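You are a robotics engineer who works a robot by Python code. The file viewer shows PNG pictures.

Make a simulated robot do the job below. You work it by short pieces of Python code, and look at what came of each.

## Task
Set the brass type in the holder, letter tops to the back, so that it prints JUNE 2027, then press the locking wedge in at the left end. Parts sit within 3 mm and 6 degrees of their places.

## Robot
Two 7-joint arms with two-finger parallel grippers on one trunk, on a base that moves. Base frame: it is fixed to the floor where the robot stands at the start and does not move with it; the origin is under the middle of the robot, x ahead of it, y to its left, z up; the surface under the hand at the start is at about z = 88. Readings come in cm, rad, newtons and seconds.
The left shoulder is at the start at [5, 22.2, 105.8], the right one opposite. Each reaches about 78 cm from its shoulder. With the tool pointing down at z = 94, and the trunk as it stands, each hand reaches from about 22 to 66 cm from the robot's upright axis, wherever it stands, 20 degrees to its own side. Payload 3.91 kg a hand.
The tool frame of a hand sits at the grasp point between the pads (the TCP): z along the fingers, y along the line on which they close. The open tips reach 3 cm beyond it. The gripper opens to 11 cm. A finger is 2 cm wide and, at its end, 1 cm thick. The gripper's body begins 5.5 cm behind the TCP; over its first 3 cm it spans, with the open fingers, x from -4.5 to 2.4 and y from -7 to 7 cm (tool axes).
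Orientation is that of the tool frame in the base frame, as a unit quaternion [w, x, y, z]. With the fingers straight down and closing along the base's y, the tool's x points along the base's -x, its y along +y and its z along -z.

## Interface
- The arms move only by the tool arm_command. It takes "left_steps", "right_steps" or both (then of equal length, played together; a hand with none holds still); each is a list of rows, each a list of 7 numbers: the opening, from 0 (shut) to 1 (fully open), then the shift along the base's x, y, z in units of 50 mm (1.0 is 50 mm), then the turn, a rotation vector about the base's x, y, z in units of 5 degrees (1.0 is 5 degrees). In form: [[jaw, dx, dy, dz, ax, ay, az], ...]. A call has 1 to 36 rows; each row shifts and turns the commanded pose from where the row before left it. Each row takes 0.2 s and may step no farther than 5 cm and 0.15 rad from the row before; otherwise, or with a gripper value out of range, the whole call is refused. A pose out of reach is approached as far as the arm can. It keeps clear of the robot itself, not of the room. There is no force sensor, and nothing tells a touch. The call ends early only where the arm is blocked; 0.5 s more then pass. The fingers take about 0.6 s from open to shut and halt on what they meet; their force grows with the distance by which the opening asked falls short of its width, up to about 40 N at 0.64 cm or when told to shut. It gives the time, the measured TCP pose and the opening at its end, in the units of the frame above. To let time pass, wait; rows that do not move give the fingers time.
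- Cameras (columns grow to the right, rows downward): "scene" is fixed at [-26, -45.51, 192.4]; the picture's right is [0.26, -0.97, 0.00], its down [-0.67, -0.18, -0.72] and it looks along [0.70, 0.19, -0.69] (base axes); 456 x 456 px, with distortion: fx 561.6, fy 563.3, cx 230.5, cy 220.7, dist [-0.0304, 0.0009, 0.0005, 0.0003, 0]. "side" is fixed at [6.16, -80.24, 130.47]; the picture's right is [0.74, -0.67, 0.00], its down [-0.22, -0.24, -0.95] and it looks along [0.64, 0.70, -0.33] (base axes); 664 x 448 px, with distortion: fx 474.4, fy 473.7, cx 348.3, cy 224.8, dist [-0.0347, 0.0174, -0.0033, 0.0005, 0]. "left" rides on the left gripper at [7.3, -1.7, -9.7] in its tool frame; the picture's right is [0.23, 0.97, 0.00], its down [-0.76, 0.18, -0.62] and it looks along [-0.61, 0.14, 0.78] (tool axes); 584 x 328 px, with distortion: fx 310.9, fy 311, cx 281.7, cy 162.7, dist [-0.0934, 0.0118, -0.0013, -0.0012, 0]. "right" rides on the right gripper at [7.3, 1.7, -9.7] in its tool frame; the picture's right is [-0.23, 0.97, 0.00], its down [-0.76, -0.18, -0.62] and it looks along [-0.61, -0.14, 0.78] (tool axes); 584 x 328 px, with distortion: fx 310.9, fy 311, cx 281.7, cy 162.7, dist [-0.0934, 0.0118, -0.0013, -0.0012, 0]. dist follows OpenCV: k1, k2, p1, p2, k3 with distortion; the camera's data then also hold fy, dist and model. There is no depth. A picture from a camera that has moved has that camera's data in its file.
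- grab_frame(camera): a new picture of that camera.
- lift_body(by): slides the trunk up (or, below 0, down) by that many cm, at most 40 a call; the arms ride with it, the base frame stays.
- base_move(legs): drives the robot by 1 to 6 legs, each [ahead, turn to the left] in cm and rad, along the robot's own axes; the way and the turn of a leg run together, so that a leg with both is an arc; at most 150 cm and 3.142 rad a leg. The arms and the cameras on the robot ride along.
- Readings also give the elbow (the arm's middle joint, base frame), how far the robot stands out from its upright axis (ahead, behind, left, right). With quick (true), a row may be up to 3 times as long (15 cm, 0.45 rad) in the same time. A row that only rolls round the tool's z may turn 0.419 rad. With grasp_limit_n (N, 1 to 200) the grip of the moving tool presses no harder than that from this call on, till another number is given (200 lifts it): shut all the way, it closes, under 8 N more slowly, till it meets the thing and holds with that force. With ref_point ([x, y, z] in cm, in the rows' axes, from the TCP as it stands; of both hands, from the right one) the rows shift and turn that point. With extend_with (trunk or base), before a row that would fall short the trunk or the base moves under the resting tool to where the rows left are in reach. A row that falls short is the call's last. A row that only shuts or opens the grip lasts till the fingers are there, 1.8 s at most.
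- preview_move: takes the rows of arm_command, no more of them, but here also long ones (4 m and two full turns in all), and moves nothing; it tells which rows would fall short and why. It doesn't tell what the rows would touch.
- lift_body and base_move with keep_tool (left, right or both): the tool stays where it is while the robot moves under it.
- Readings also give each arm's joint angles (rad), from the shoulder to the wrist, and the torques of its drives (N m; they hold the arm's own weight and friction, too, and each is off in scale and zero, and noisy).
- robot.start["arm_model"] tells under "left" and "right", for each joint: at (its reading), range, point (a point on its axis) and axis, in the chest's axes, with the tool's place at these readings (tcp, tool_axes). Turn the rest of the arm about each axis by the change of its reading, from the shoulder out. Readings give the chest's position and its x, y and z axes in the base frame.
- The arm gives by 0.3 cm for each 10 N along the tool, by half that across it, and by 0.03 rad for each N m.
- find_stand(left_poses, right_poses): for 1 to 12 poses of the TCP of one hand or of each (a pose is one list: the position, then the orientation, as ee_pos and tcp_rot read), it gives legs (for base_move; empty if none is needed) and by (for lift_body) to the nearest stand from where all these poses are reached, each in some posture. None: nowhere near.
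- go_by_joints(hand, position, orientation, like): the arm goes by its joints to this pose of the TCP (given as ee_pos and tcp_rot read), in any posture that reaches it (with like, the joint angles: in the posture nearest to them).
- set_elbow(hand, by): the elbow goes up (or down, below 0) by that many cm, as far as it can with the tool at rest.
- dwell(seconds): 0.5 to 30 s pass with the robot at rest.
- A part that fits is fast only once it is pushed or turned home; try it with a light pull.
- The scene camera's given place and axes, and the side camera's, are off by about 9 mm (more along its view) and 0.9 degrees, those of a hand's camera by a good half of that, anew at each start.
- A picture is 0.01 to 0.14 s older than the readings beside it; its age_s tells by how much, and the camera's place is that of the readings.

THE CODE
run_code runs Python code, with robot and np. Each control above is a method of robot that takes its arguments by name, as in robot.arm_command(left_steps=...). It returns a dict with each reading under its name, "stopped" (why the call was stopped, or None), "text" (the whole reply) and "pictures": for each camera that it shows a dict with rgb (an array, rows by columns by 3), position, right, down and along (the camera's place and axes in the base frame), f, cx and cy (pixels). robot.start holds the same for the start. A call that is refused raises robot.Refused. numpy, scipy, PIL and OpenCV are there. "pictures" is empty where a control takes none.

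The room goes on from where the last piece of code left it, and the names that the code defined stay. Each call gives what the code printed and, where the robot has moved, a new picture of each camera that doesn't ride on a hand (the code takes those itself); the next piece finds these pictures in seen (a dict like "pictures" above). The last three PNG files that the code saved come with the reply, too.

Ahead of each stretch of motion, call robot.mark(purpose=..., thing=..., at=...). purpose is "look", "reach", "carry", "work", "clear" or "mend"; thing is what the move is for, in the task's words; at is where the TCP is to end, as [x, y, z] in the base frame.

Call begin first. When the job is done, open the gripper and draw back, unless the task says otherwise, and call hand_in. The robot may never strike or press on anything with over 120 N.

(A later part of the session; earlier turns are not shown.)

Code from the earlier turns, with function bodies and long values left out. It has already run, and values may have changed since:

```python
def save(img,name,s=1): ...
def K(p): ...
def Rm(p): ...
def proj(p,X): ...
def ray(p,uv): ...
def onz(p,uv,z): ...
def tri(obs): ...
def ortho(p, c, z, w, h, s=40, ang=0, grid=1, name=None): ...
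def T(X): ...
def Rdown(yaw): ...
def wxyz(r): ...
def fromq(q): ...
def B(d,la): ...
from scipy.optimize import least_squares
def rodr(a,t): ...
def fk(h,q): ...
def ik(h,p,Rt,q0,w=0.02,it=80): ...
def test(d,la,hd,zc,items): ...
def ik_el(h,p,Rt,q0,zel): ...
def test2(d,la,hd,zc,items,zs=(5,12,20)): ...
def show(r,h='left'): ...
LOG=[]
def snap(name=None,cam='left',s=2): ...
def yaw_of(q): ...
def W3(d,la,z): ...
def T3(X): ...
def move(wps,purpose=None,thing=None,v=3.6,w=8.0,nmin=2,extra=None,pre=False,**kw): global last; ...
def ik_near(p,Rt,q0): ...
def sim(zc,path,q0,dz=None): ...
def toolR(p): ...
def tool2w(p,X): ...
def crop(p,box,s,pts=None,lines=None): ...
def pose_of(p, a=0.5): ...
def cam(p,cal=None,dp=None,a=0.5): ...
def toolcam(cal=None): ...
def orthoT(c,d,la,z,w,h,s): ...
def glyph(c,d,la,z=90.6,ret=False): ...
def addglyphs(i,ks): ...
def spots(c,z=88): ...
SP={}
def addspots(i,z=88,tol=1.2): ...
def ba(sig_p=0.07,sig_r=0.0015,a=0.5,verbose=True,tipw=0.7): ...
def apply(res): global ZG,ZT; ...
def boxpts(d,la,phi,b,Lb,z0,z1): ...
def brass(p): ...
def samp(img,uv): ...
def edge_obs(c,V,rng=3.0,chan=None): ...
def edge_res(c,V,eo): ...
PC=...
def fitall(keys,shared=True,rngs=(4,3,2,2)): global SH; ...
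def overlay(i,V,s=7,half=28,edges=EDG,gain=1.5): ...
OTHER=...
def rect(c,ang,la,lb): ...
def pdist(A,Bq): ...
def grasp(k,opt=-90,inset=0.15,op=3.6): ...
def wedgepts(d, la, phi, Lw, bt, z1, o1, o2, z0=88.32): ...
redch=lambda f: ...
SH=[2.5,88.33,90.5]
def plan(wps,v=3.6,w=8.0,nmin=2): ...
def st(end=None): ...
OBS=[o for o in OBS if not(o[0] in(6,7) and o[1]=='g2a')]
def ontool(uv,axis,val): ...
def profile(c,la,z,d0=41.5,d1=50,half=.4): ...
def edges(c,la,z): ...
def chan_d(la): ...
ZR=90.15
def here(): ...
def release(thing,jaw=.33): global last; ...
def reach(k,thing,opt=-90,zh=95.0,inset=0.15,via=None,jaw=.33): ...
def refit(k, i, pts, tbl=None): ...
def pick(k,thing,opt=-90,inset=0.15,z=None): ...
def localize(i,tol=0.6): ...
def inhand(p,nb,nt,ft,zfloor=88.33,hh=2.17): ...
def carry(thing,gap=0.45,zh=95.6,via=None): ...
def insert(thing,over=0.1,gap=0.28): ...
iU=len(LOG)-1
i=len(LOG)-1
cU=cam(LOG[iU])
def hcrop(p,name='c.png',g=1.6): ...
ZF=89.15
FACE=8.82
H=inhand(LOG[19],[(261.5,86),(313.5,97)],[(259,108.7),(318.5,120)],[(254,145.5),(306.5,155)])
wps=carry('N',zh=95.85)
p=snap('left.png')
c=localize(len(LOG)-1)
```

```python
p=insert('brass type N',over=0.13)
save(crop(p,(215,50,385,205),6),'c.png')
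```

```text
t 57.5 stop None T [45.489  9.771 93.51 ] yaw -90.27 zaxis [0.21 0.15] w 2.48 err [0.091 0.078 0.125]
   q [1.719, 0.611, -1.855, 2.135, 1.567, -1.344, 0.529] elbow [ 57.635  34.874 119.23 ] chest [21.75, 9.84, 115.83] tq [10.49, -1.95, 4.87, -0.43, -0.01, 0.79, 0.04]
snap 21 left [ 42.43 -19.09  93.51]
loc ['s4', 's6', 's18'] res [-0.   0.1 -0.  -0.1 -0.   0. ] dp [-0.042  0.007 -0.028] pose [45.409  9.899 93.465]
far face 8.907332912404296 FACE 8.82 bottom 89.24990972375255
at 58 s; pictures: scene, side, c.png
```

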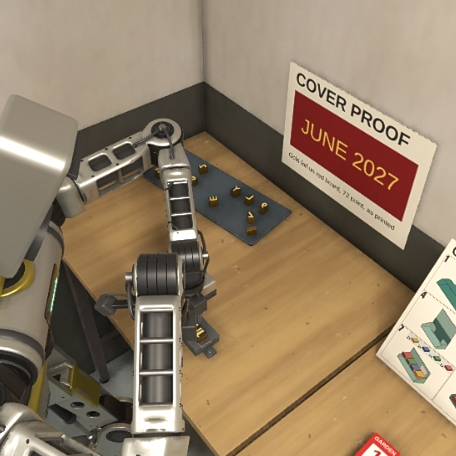

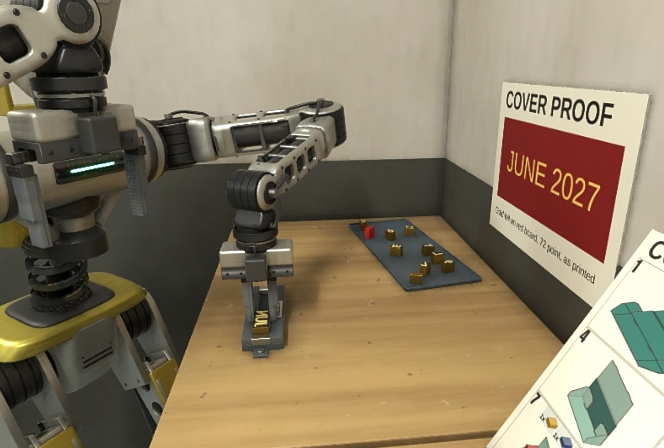

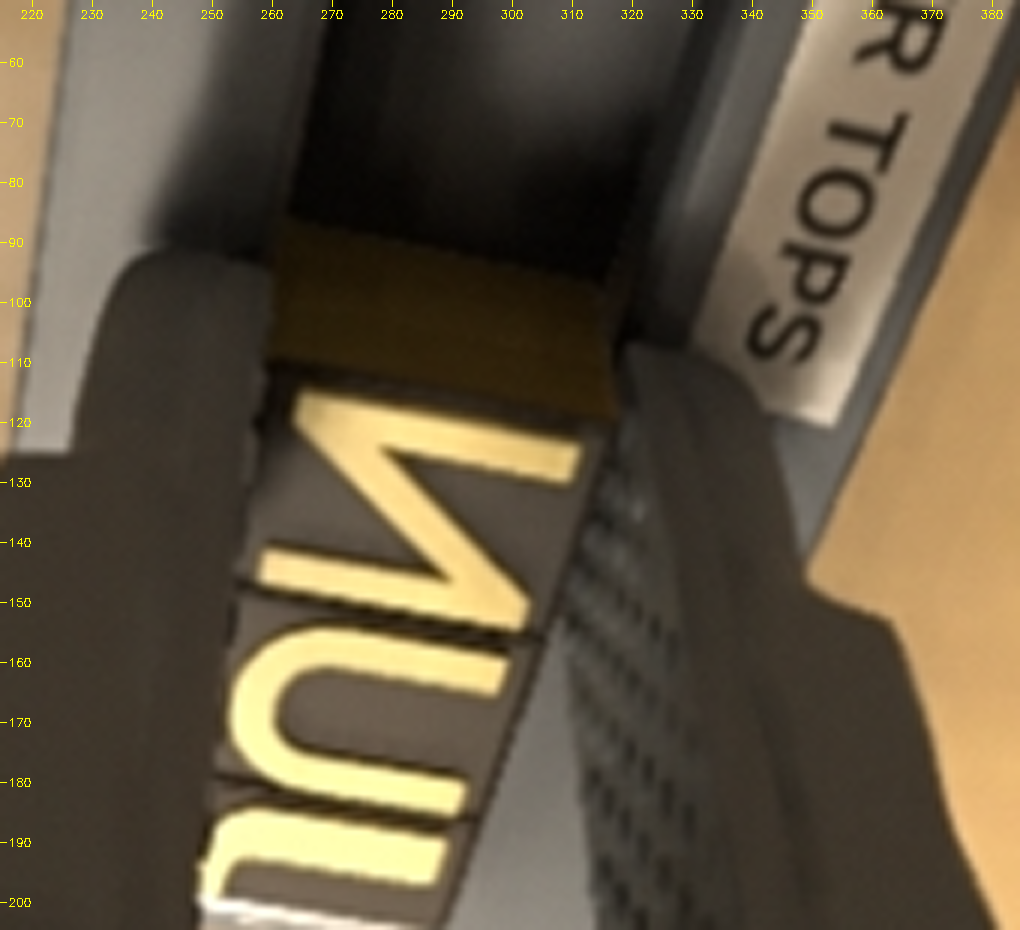

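```python
def after(thing,k,nxt,**kw):
    release(thing)
    p=snap(); c=localize(len(LOG)-1); i0=len(LOG)-1
    q=dict(p); q['rgb']=(255*(p['rgb']/255.)**(1/1.4)).astype(np.uint8)
    save(crop(q,(215,50,385,225),6),'a.png')
    wps=reach(k,nxt,**kw)
    rows,_,_=plan(wps); t=robot.preview_move(left_steps=rows[:36])['text']; print(t)
    if 'every row is in reach' not in t: return i0,None
    move(wps,'reach',nxt)
    p=snap('left.png'); i=len(LOG)-1
    save(overlay(i,boxpts(*(PC.get(k) or OTHER[k]),*SH),8,half=55),'c.png')
    return i0,i
i0,i=after('brass type N','E','brass type E')
```

```text
t 58.1 stop None T [45.566  9.617 93.39 ] yaw -90.42 zaxis [-0.05 -0.1 ] w 3.67 
   q [1.717, 0.614, -1.854, 2.133, 1.567, -1.337, 0.524] elbow [ 57.895  34.655 118.77 ] chest [21.71, 9.81, 115.82] tq [10.29, -0.15, 4.28, -0.05, -0.04, 0.12, -0.02]
snap 22 left [ 42.4  -19.26  93.39]
loc ['s4', 's6', 's18'] res [-0.  -0.   0.  -0.  -0.1  0.1] dp [-0.053 -0.006 -0.002] pose [45.394  9.739 93.459]
E tcp [74.584 39.706] yaw -118.85112008372127 clear [('Y', np.float64(2.94)), ('L', np.float64(5.14))]
every row is in reach
t 61.6 stop None T [74.577 39.655 95.02 ] yaw -118.69 zaxis [-0.32 -0.02] w 3.67 err [-0.008 -0.051  0.02 ]
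   q [1.681, 1.375, -1.78, 1.443, 1.611, -1.477, -1.41] elbow [ 50.608  55.677 116.7  ] chest [21.65, 9.82, 116.35] tq [8.64, -0.85, 4.76, -0.39, -0.11, 0.17, -0.01]
snap 23 left [ 83.57 -12.26  95.02]
at 62 s; pictures: scene, side, a.png, left.png, c.png
```

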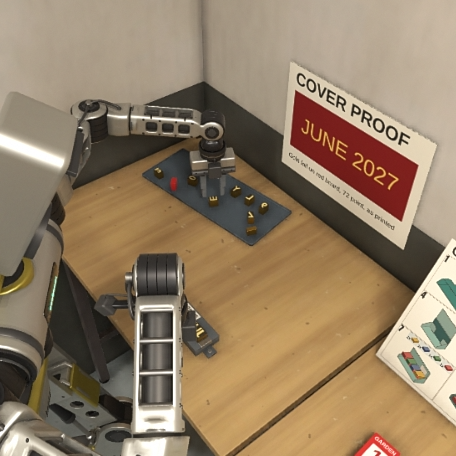

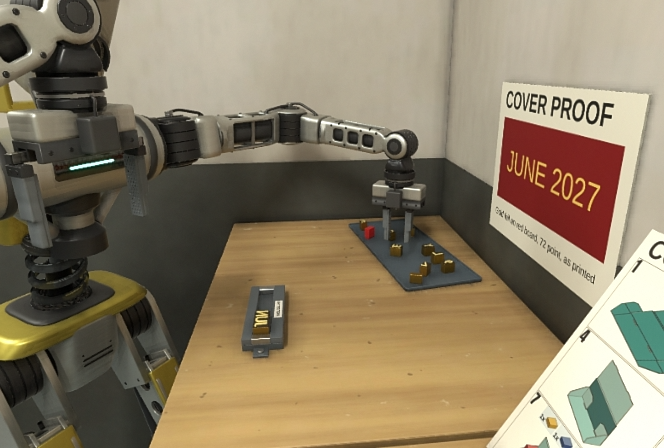

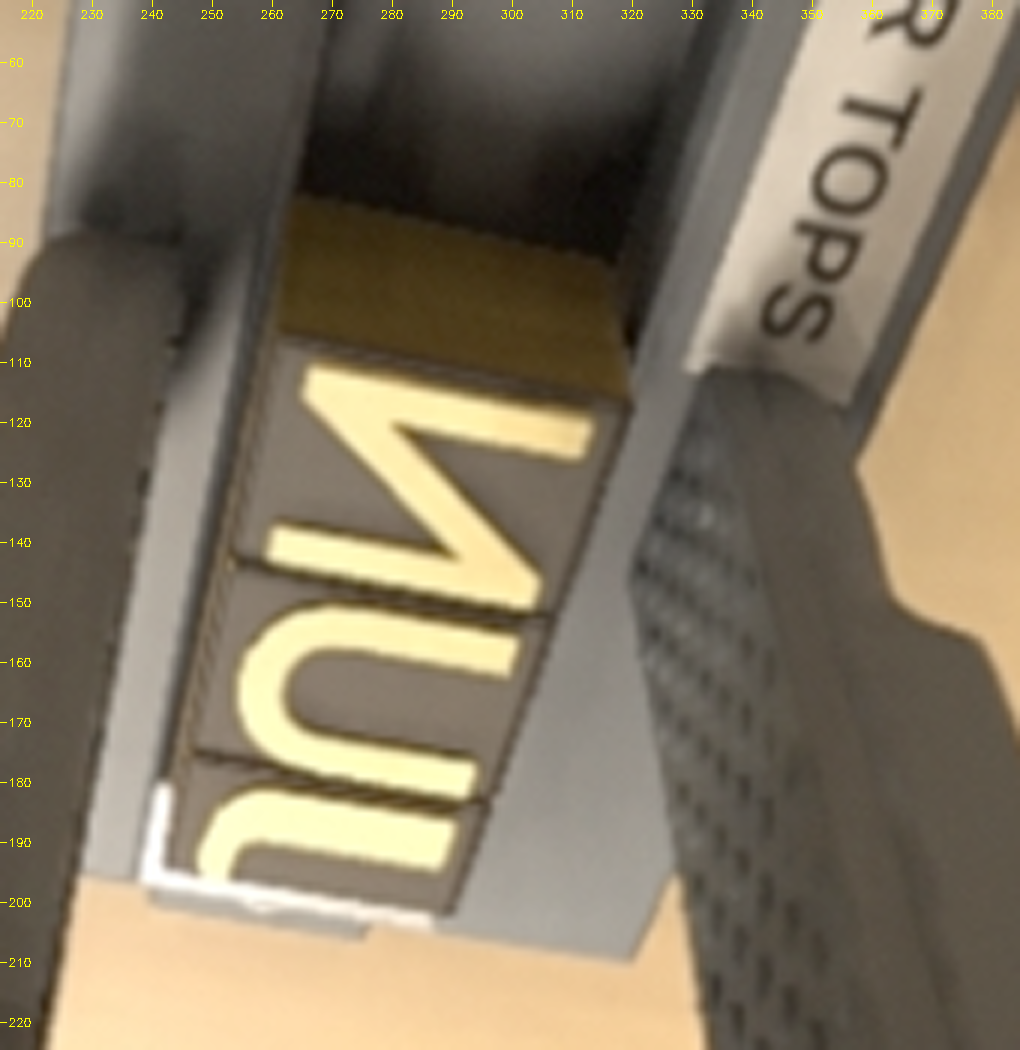

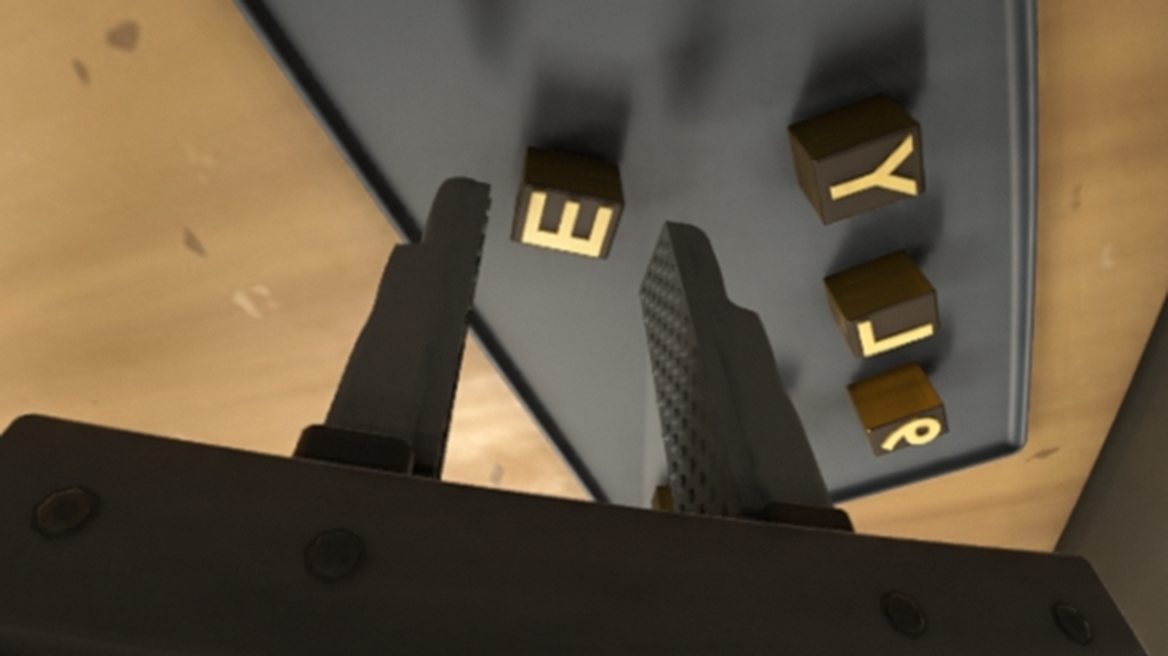

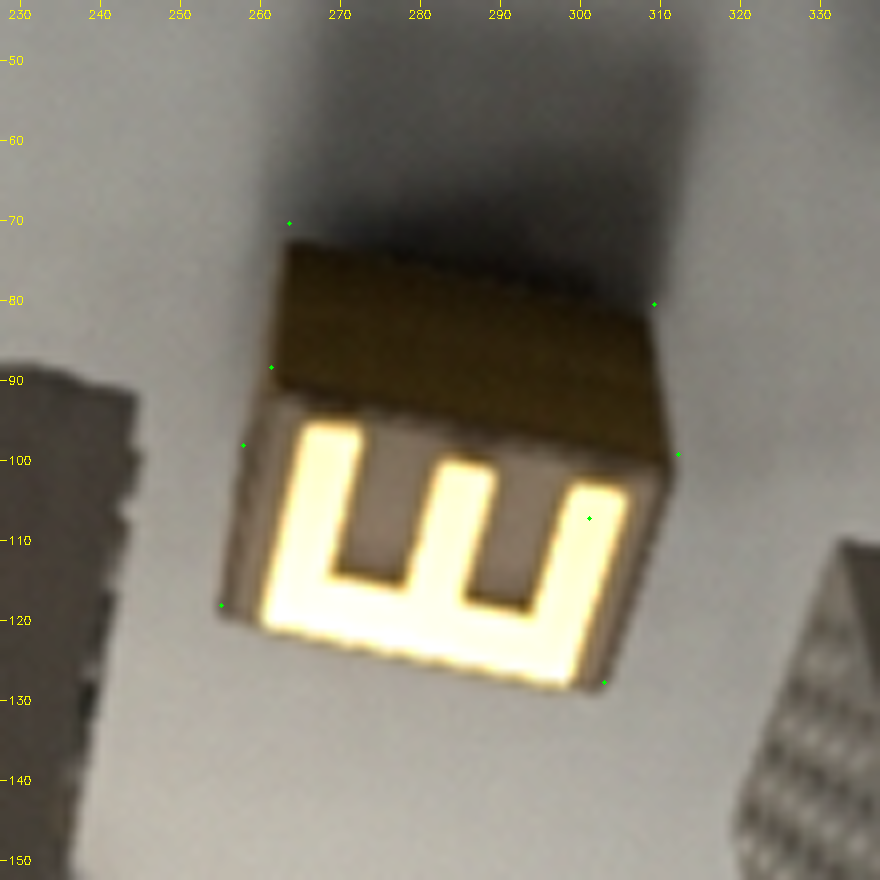

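```python
def face(i,top,bot):
    c=cam(LOG[i]); a=T3(onz(c,top,ZF+2.17)); b=T3(onz(c,bot,ZF)); print('top',a[:,:2].ravel(),'bottom',b[:,:2].ravel())
    return float(.5*(a[:2,1].mean()+b[:,1].mean()))
FACE=face(i0,[(260.5,104.8),(320,116),(307,152),(253.5,142.5),(296.5,183),(247,174.5),(290,202.3)],[(264,82),(315.5,93)]); print(FACE)
refit('E',i,{7:(260.7,90.2),4:(312,101),5:(303,129.3),6:(255,119.7),3:(263.3,72.3),0:(308.5,82.3)})
p=pick('E','brass type E'); hcrop(p)
```

```text
top [44.165 10.702 46.646 10.734 46.618  8.828 44.194  8.815 46.626  6.899 44.194  6.912 46.635  5.52 ] bottom [44.203 10.713 46.654 10.703]
10.71298488808323
E [ 74.389  39.349 -28.552   1.658] res [ 0.263  0.187 -0.279  0.032 -0.221 -0.151 -0.017  0.074 -0.004 -0.038  0.266 -0.16 ]
E tcp [74.542 39.631] yaw -118.55152906991177 clear [('Y', np.float64(2.98)), ('L', np.float64(5.13))]
t 63.5 stop None T [74.612 39.607 92.37 ] yaw -118.58 zaxis [-0.16 -0.01] w 2.45 err [ 0.07  -0.024 -0.23 ]
   q [1.623, 1.367, -1.796, 1.436, 1.607, -1.403, -1.407] elbow [ 51.048  55.703 116.27 ] chest [21.66, 9.81, 116.35] tq [8.25, -0.81, 4.79, -0.32, 0.03, -0.01, -0.03]
snap 24 left [ 83.57 -12.32  92.37]
at 64 s; pictures: scene, side, c.png
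```

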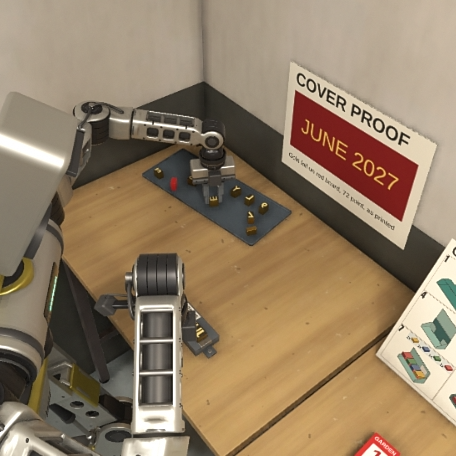

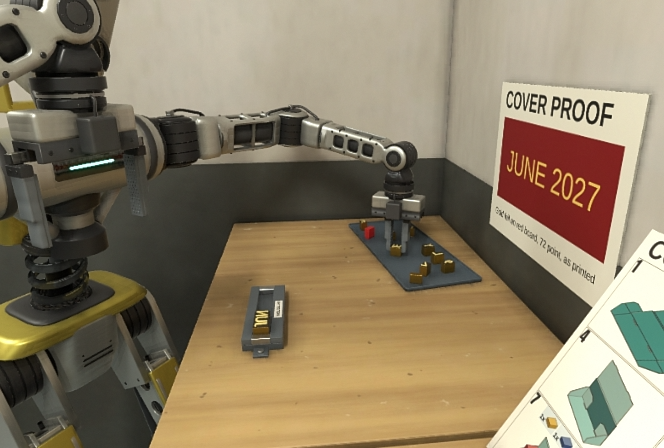

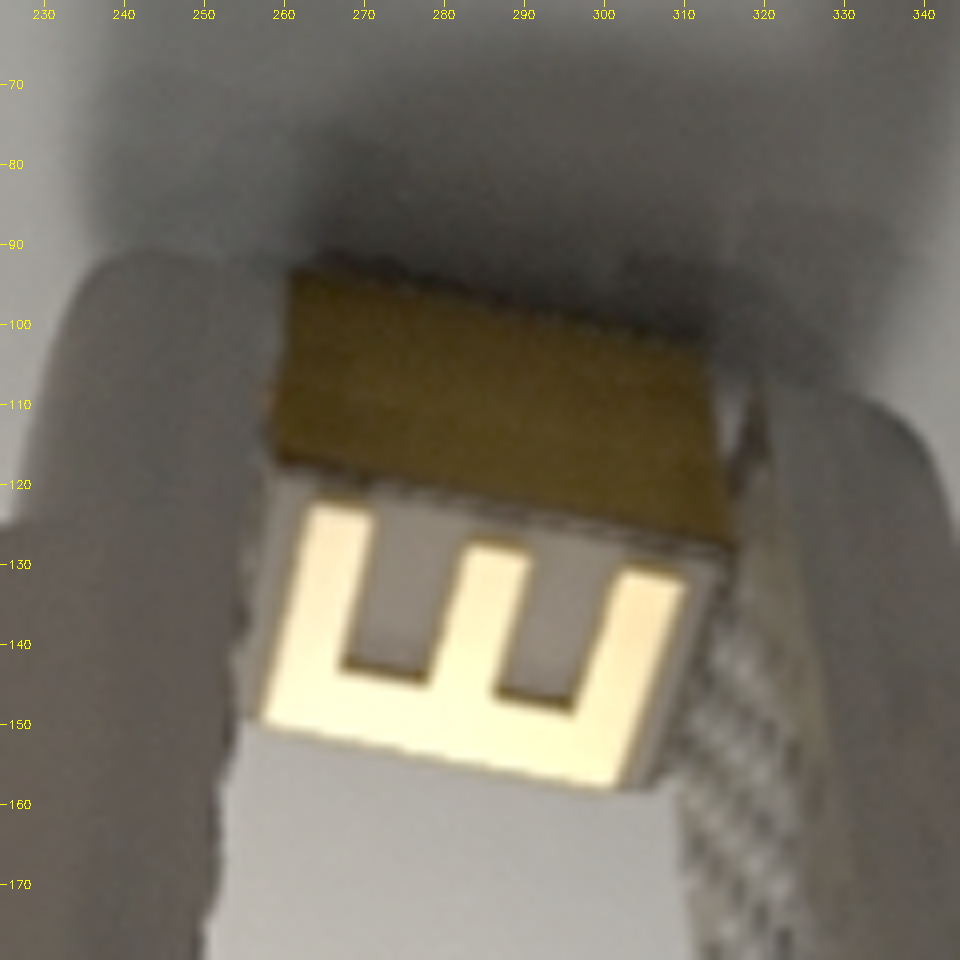

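```python
H=inhand(LOG[-1],[(260.5,92.7),(312.5,103.5)],[(258.5,116.5),(316.5,127.7)],[(254,149.3),(306.5,158.5)]); print(H)
def bring(thing,zh=95.85,**kw):
    wps=carry(thing,zh=zh,**kw); rows,_,_=plan(wps); t=robot.preview_move(left_steps=rows[:36])['text']; print(t)
    if 'every row is in reach' not in t: return
    move(wps,'carry',thing)
    p=snap('left.png'); c=localize(len(LOG)-1)
    for la in (FACE+3.5,FACE+4.5): print(round(la,2),'mid',round(chan_d(la),2),[e for e in edges(c,la,ZR) if abs(e[1])>2 and (e[0]<47.3 or e[0]>48.7)])
bring('brass type E')
```

```text
zb 4.096022417089529 near bottom [ 0.517 -1.254  0.523  1.233] near top [ 0.535 -1.223  0.552  1.217] far top [-1.127 -1.118 -1.103  1.255]
{'zb': np.float64(4.096022417089529), 'xn': np.float64(0.5435668004843981), 'xf': np.float64(-1.1152069042477146), 'w': np.float64(1.6587737047321127)}
every row is in reach
t 67.1 stop None T [45.256 12.332 95.9  ] yaw -90.68 zaxis [-0.05  0.15] w 2.48 err [-0.172  0.053  0.05 ]
   q [1.648, 0.714, -1.73, 2.218, 1.553, -1.45, 0.518] elbow [ 58.173  37.567 118.49 ] chest [21.7, 9.82, 116.81] tq [9.91, 0.01, 4.11, -0.53, -0.02, 0.11, -0.03]
snap 25 left [ 43.76 -16.89  95.9 ]
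loc ['s4', 's6', 's9', 's18', 's20'] res [-0.3  0.1 -0.4  0.2  0.3 -4.8  0.   0.6  0.4  0.2] dp [ 0.051 -0.035  0.039] pose [45.315 12.236 95.983]
14.21 mid 45.45 [(42.44, -3.5), (42.54, 2.7), (43.7, -3.9), (44.0, -2.9), (44.28, 2.6), (46.92, 3.6), (48.92, 6.4)]
15.21 mid 45.46 [(42.54, 2.1), (43.7, -3.9), (44.0, -2.2), (44.18, -4.5), (46.82, 2.3), (46.92, 3.2), (48.92, 8.5)]
at 67 s; pictures: scene, side, left.png
```

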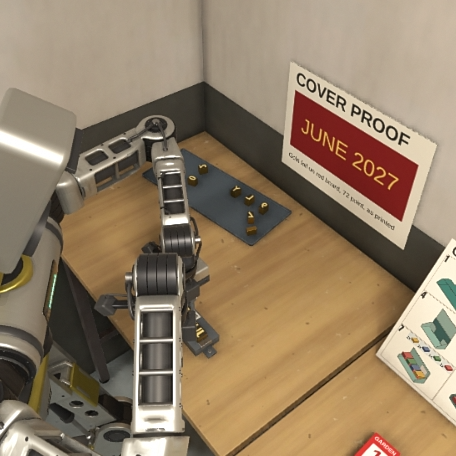

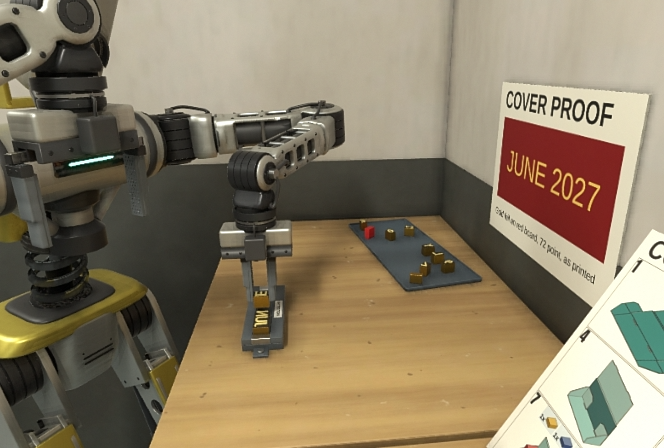

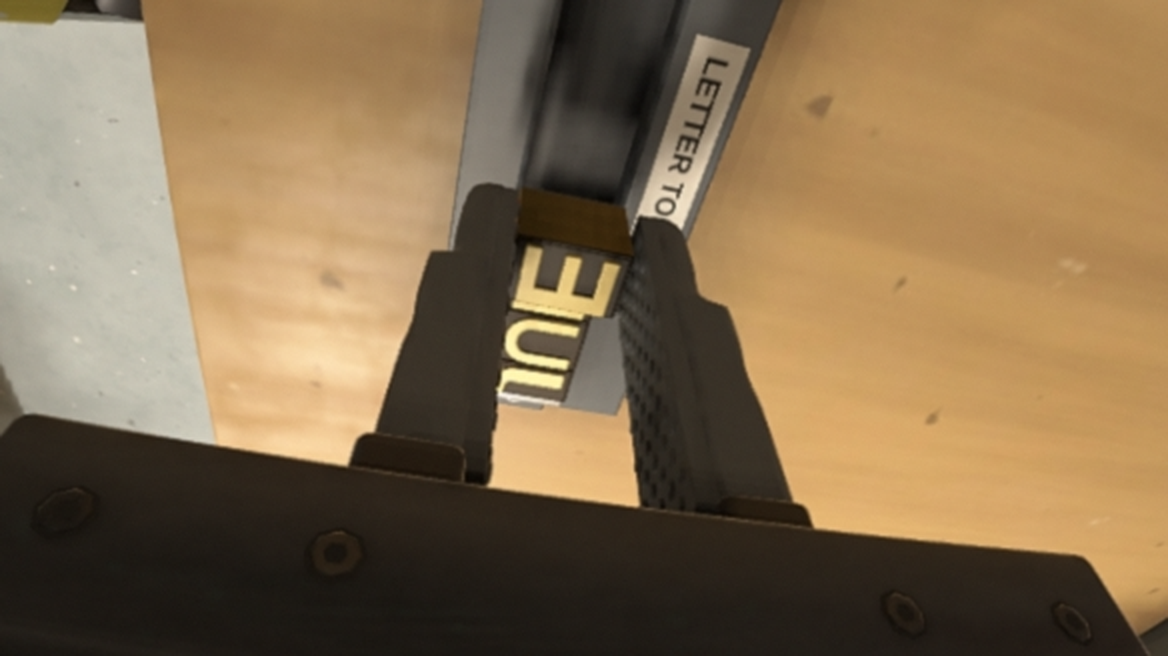

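```python
for k in SP:
    ob=[o for o in OBS if o[1]==k]
    if len(ob)==1: SP[k]=onz(cam(LOG[ob[0][0]]),ob[0][2],ZT)[0]
c=localize(len(LOG)-1)
p=insert('brass type E',over=0.1)
save(crop(p,(215,50,385,225),6),'c.png')
```

```text
loc ['s4', 's6', 's9', 's18', 's20'] res [ 0.1 -0.1  0.1 -0.  -0.2 -0.   0.1  0.3  0.  -0. ] dp [ 0.031 -0.076  0.021] pose [45.296 12.195 95.964]
t 68.7 stop None T [45.554 11.843 93.2  ] yaw -90.68 zaxis [-0.05  0.15] w 2.48 err [ 0.127  0.124 -0.066]
   q [1.59, 0.696, -1.768, 2.19, 1.478, -1.415, 0.517] elbow [ 58.211  37.296 116.99 ] chest [21.72, 9.86, 116.81] tq [10.08, -0.95, 4.51, -0.27, -0.43, 0.54, -0.01]
snap 26 left [ 43.71 -17.46  93.2 ]
loc ['s4', 's6', 's9', 's18'] res [ 0.  -0.   0.  -0.  -0.1 -0.1  0.   0.3] dp [-0.005 -0.061  0.047] pose [45.486 11.868 93.273]
far face 10.768585004270827 FACE 10.71298488808323 bottom 89.1771507597153
at 69 s; pictures: scene, side, c.png
```

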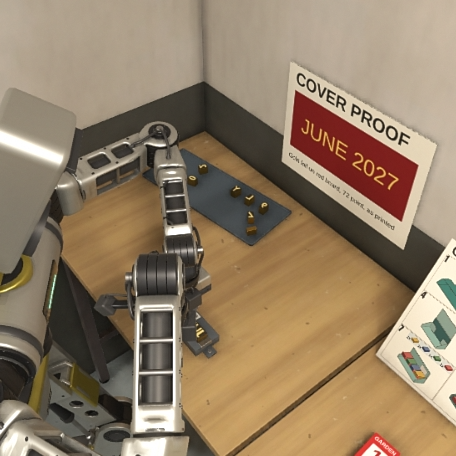

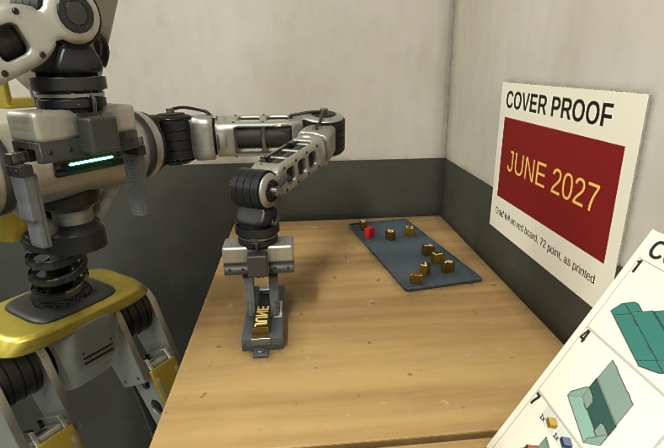

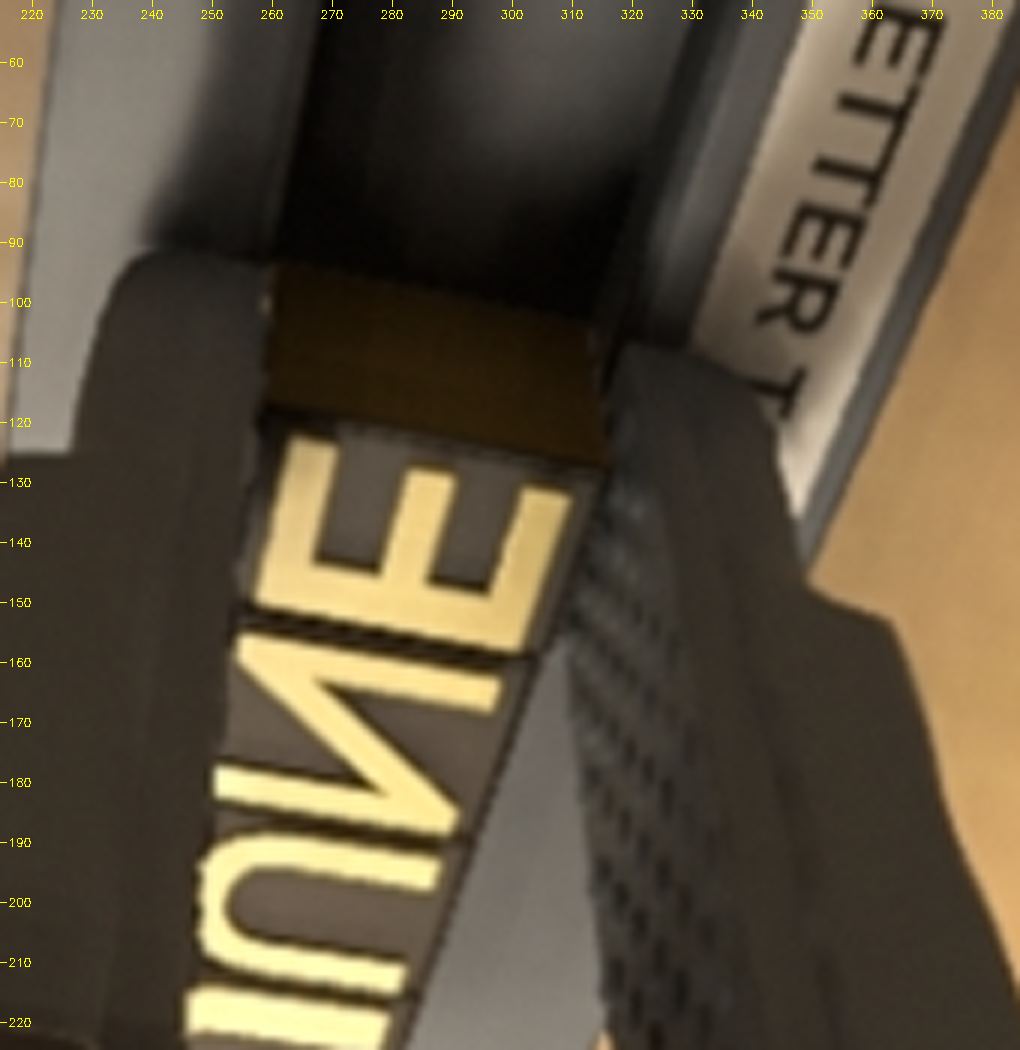

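```python
OTHER['sp']=[74.8,24.2,-18,1.2]
i0,i=after('brass type E','sp','blank brass space',zh=95.3)
```

```text
t 69.3 stop None T [45.504 11.657 93.26 ] yaw -90.68 zaxis [-0.05  0.15] w 3.68 
   q [1.59, 0.693, -1.766, 2.185, 1.48, -1.415, 0.517] elbow [ 58.183  37.301 117.09 ] chest [21.7, 9.82, 116.8] tq [10.49, -0.34, 4.24, 0.03, -0.03, 0.06, -0.02]
snap 27 left [ 43.56 -17.58  93.26]
loc ['s4', 's6', 's9', 's18'] res [ 0.  -0.   0.1 -0.  -0.1 -0.1  0.2  0.2] dp [ 0.051  0.016 -0.043] pose [45.505 11.691 93.272]
sp tcp [74.97  24.723] yaw -108 clear [('7', np.float64(1.97)), ('6', np.float64(4.48))]
every row is in reach
t 72.3 stop None T [74.998 24.893 95.33 ] yaw -107.91 zaxis [-0.41  0.02] w 3.68 err [0.028 0.17  0.03 ]
   q [1.597, 1.018, -1.681, 1.351, 1.609, -1.492, -0.955] elbow [ 56.421  46.309 116.47 ] chest [21.75, 9.92, 116.26] tq [12.68, 0.32, 4.44, -0.3, -0.11, 0.14, 0.0]
snap 28 left [ 75.16 -24.4   95.33]
at 72 s; pictures: scene, side, a.png, left.png, c.png
```

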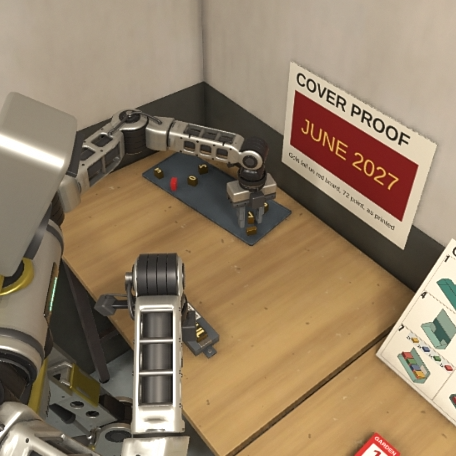

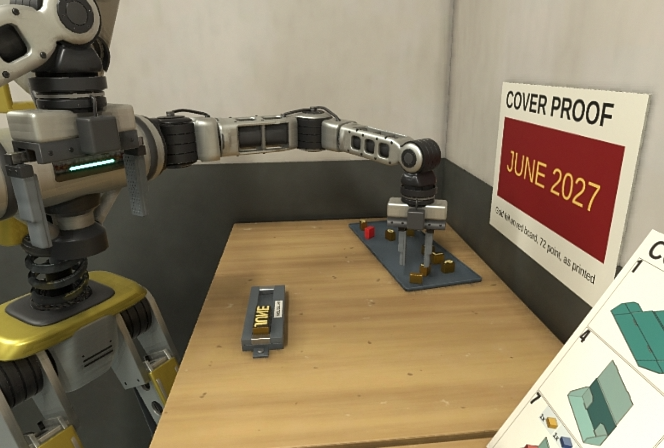

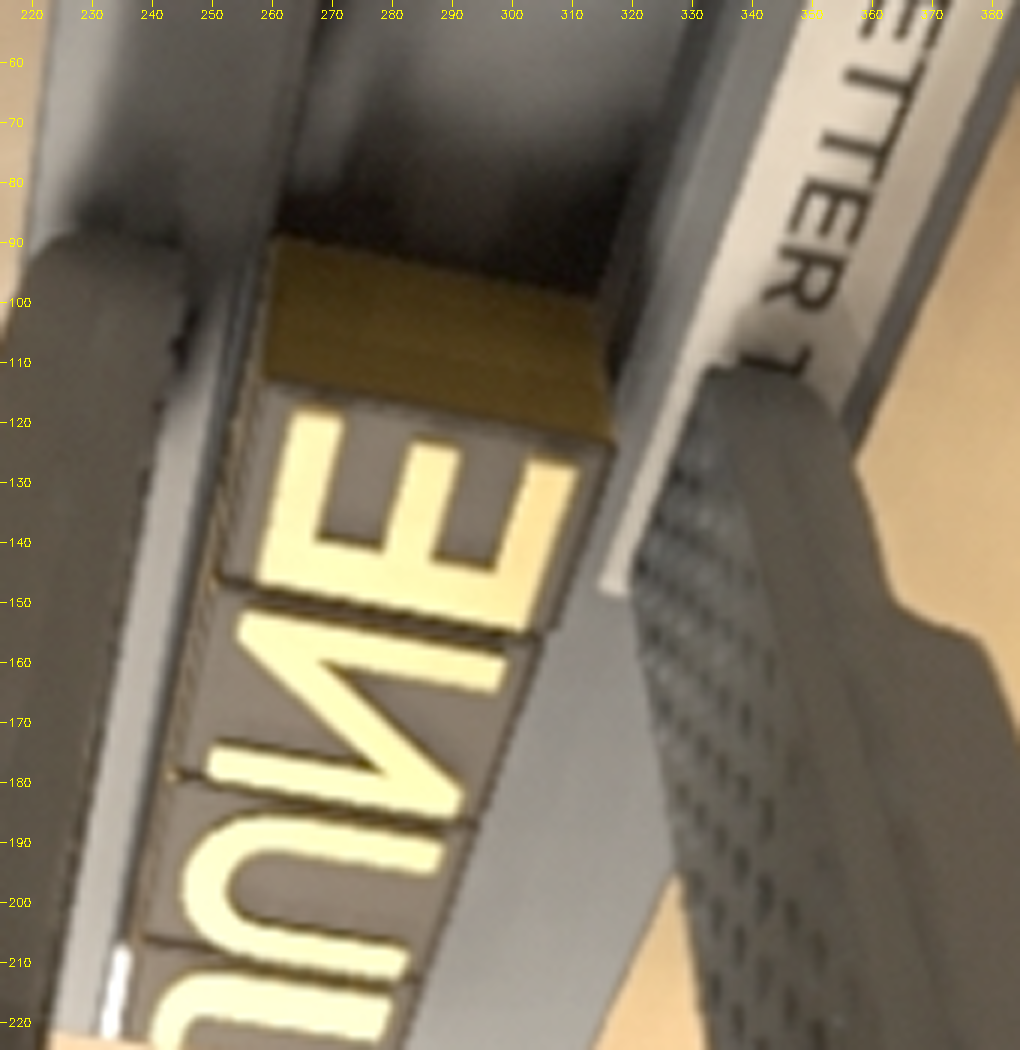

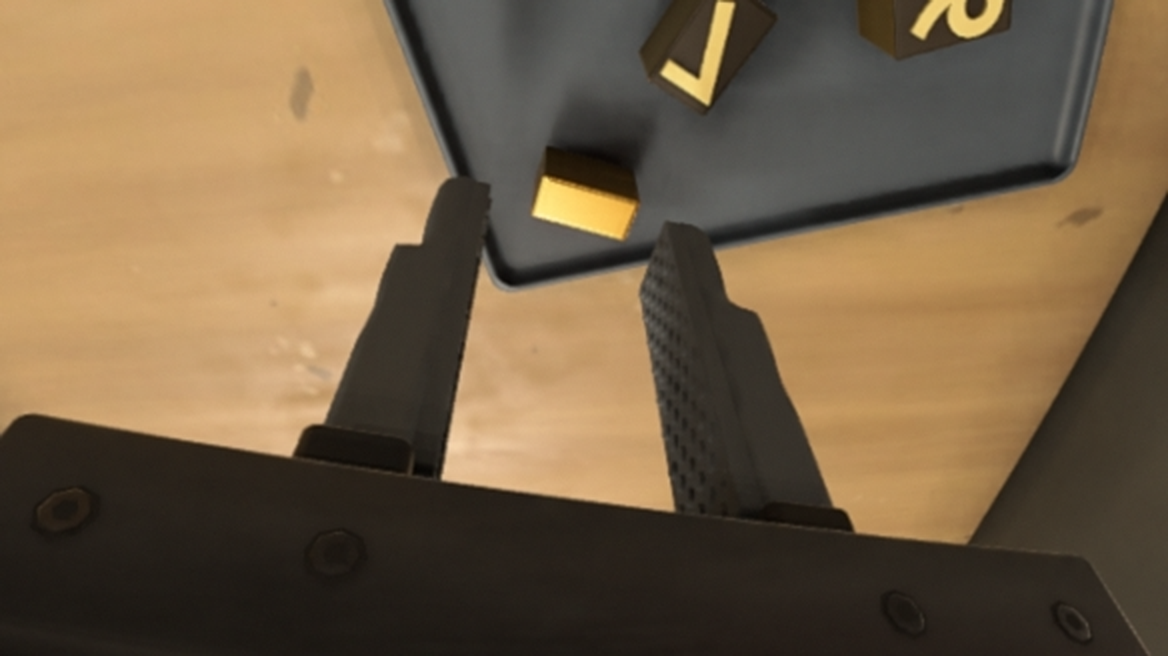

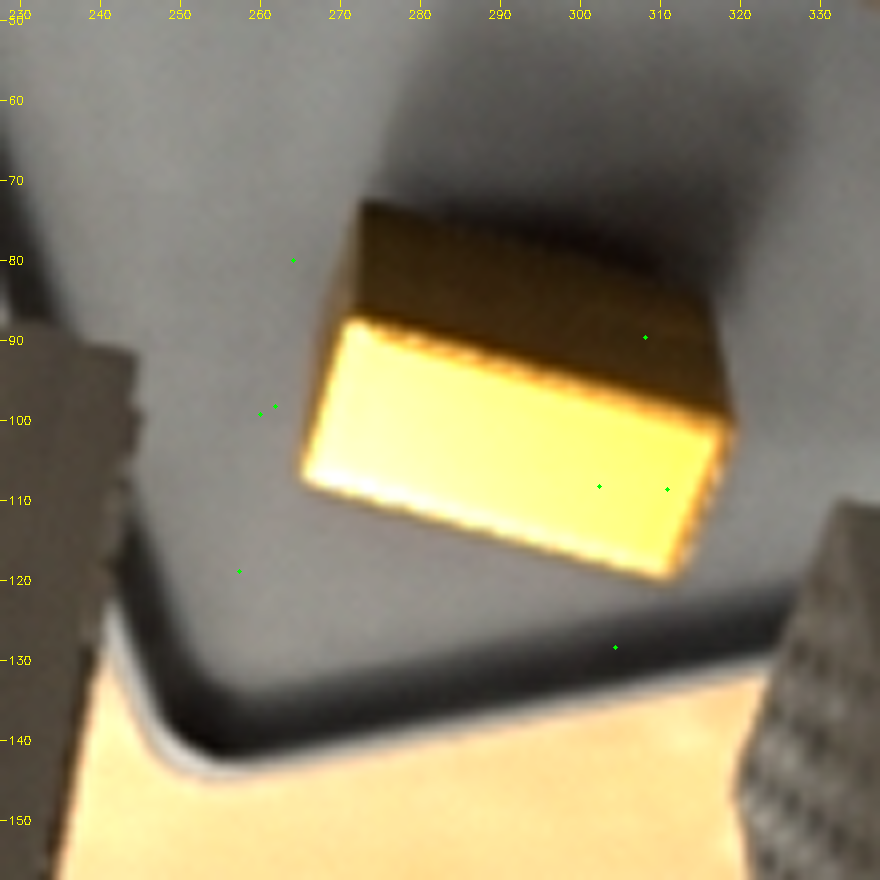

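```python
FACE=face(i0,[(258,112.3),(317,123.7),(305.5,155.8),(251,146),(294.5,187.7),(244,179)],[(260.5,89),(313,100)]); print(FACE)
c=cam(LOG[i]); pts={7:(270.3,87),4:(319.8,100.3),5:(311.7,120.3),6:(264.8,107.8),3:(272.7,72.3),0:(316.3,84.5)}
idx=list(pts); uv=np.array([pts[j] for j in idx])
s=least_squares(lambda v:(proj(c,boxpts(*v[:4],2.5,88.33,v[4]))[idx]-uv).ravel(),OTHER['sp']+[90.2]); print(s.x,s.fun)
OTHER['sp']=list(s.x[:4]); HS=s.x[4]-88.33; print(HS); grasp('sp')
```

```text
top [44.232 12.412 46.697 12.415 46.67  10.706 44.22  10.71  46.662  8.718 44.196  8.746] bottom [44.218 12.401 46.716 12.386]
12.40348874529975
[ 75.242  24.566 -21.108   1.194  90.225] [ 0.911  0.261 -0.498  0.049 -0.329 -0.278  0.339  0.237 -0.347 -0.239 -0.145 -0.168]
1.8945534698893027
sp tcp [75.441 25.082] yaw -111.1079742169268 clear [('7', np.float64(1.58)), ('6', np.float64(4.28))]
at 72 s; pictures: none, as the robot has not moved
```

```python
p=pick('sp','blank brass space',inset=0.12,z=92.55); hcrop(p)
```

```text
sp tcp [75.431 25.054] yaw -111.1079742169268 clear [('7', np.float64(1.61)), ('6', np.float64(4.31))]
t 74.3 stop None T [75.386 24.855 92.29 ] yaw -111.13 zaxis [-0.41  0.03] w 2.45 err [-0.045 -0.199 -0.26 ]
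   q [1.539, 1.0, -1.684, 1.309, 1.595, -1.435, -1.033] elbow [ 56.582  46.242 115.16 ] chest [21.76, 9.92, 116.26] tq [11.84, 0.11, 4.16, -0.34, -0.02, 0.05, -0.04]
snap 29 left [ 75.45 -24.66  92.29]
at 74 s; pictures: scene, side, c.png
```

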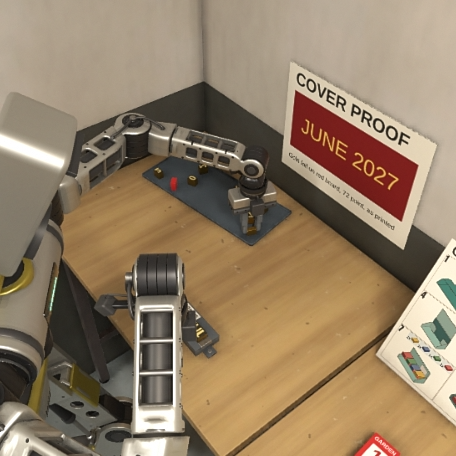

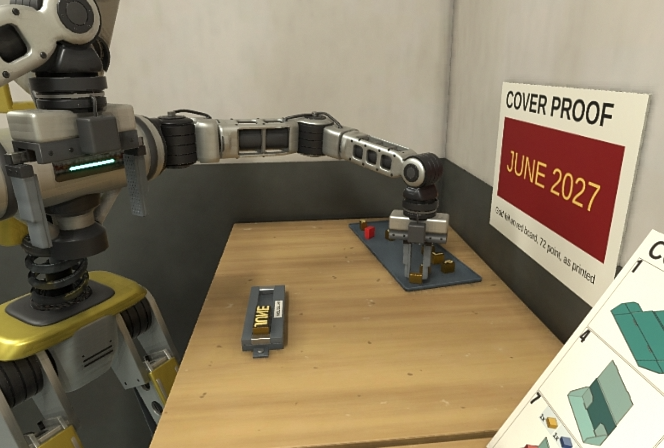

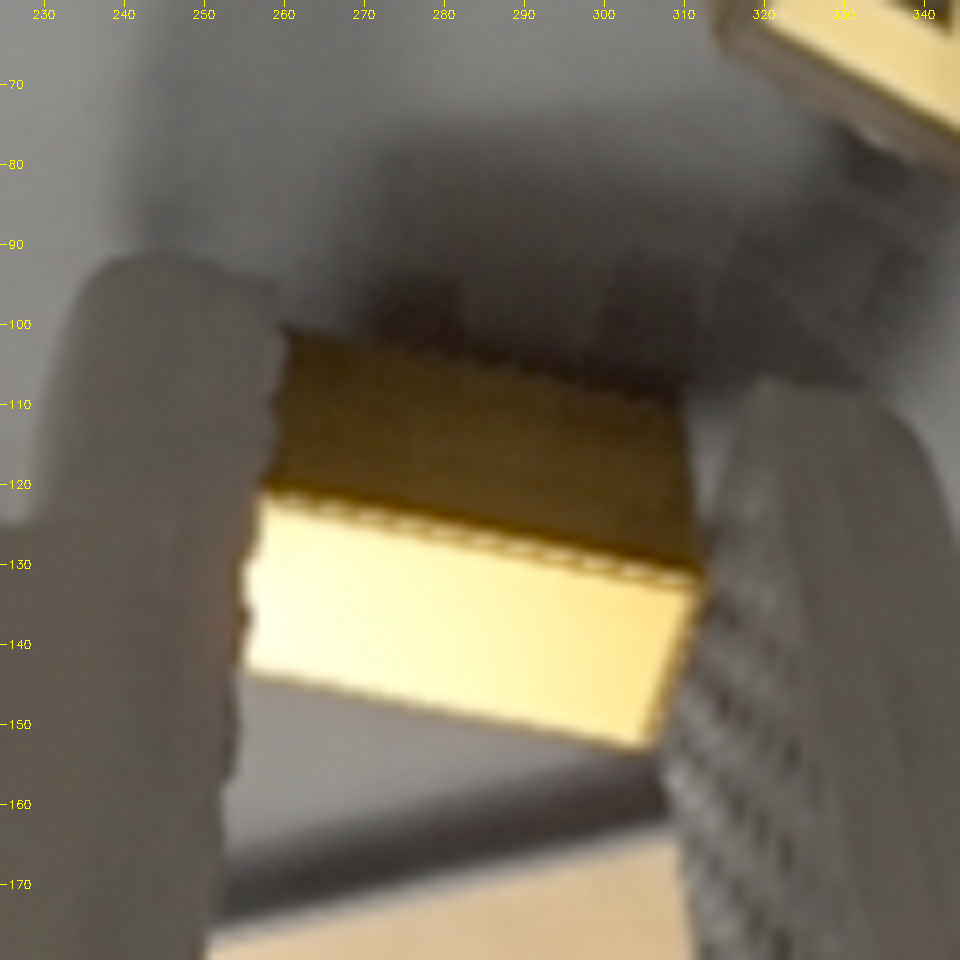

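```python
H=inhand(LOG[-1],[(260,100.3),(310,110.7)],[(257.5,120.3),(313.3,131)],[(255,143.5),(306.5,153.7)],hh=HS); print(H)
bring('blank brass space',zh=95.75)
```

```text
zb 4.084298795498015 near bottom [ 0.136 -1.206  0.131  1.223] near top [ 0.191 -1.218  0.206  1.204] far top [-1.    -1.114 -1.033  1.253]
{'zb': np.float64(4.084298795498015), 'xn': np.float64(0.19861835767659164), 'xf': np.float64(-1.0164311298506798), 'w': np.float64(1.2150494875272715)}
every row is in reach
t 77.3 stop None T [45.592 13.833 95.75 ] yaw -90.57 zaxis [0. 0.] w 2.45 err [ 0.149 -0.037  0.   ]
   q [1.674, 0.782, -1.716, 2.267, 1.581, -1.468, 0.497] elbow [ 57.985  39.763 117.7  ] chest [21.72, 9.8, 115.75] tq [9.48, 0.36, 4.02, -0.24, -0.06, 0.11, -0.06]
snap 30 left [ 44.92 -15.88  95.75]
loc ['s4', 's6', 's9', 's18', 's20'] res [ 0.1 -0.   0.1 -0.  -0.  -0.1  0.1  0.3 -0.3 -0. ] dp [-0.013  0.046  0.121] pose [45.558 13.88  95.891]
15.9 mid 45.46 [(42.44, -2.5), (42.54, 2.5), (44.0, -6.0), (44.3, 2.7), (46.78, 2.6), (46.92, 2.9), (47.28, 11.5), (48.9, 8.4)]
16.9 mid 45.47 [(42.46, -2.6), (44.02, -6.2), (44.16, -4.0), (46.78, 4.1), (46.9, 3.7), (48.9, 9.9)]
at 77 s; pictures: scene, side, left.png
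```

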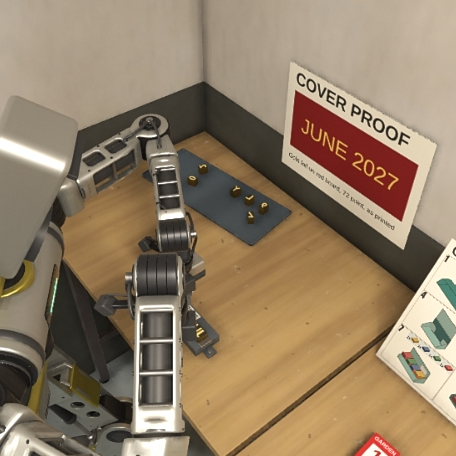

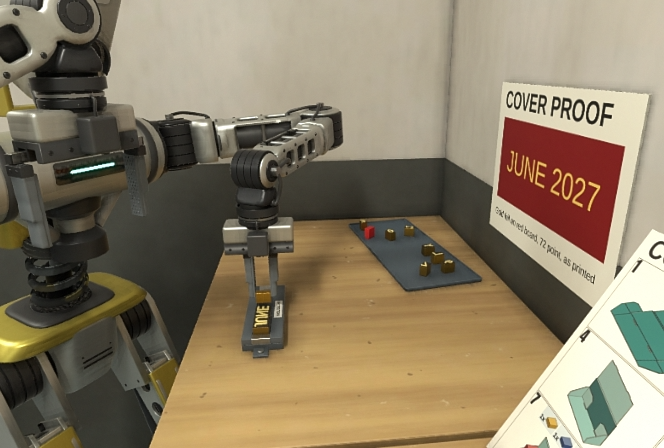

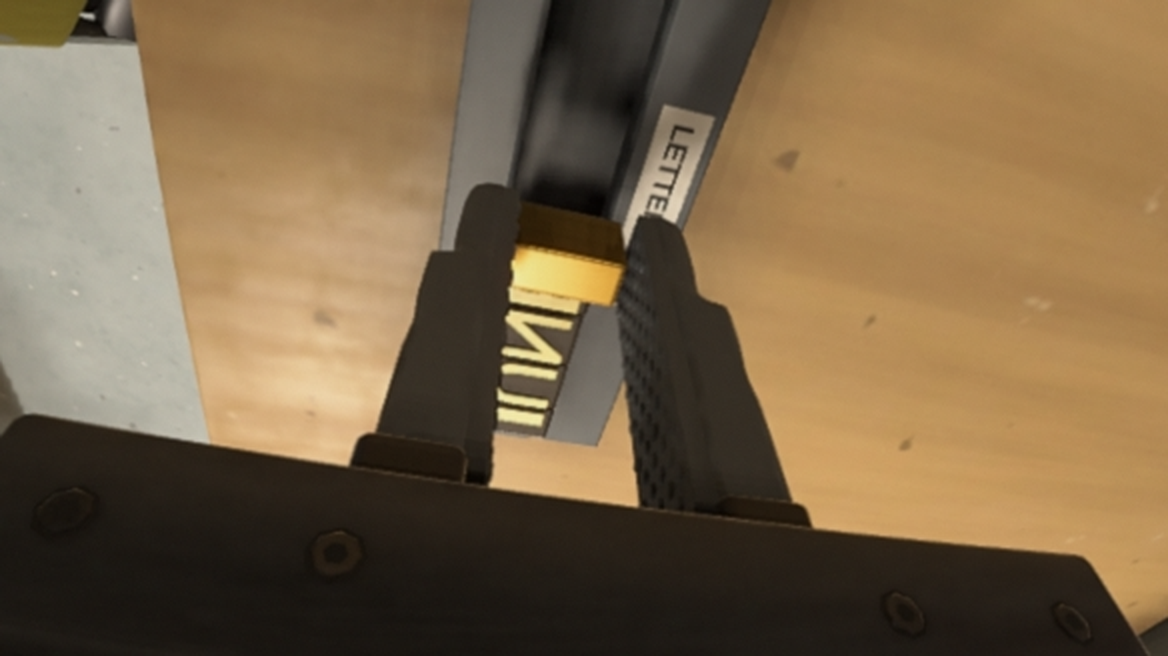

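```python
p=insert('blank brass space',over=0.1)
save(crop(p,(215,50,385,225),6),'c.png')
```

```text
t 78.9 stop None T [45.528 13.363 93.18 ] yaw -90.57 zaxis [0.05 0.1 ] w 2.45 err [ 0.085  0.047 -0.074]
   q [1.614, 0.757, -1.754, 2.25, 1.501, -1.435, 0.513] elbow [ 57.808  39.024 116.15 ] chest [21.74, 9.83, 115.75] tq [8.55, -1.72, 3.9, -0.41, -0.18, 0.66, 0.0]
snap 31 left [ 44.59 -16.22  93.18]
loc ['s4', 's6', 's9', 's18'] res [-0.1  0.   0.1 -0.1 -0.  -0.1 -0.1  0.2] dp [-0.031  0.062  0.049] pose [45.438 13.519 93.3  ]
far face 12.51040097233302 FACE 12.40348874529975 bottom 89.21557179536718
at 79 s; pictures: scene, side, c.png
```

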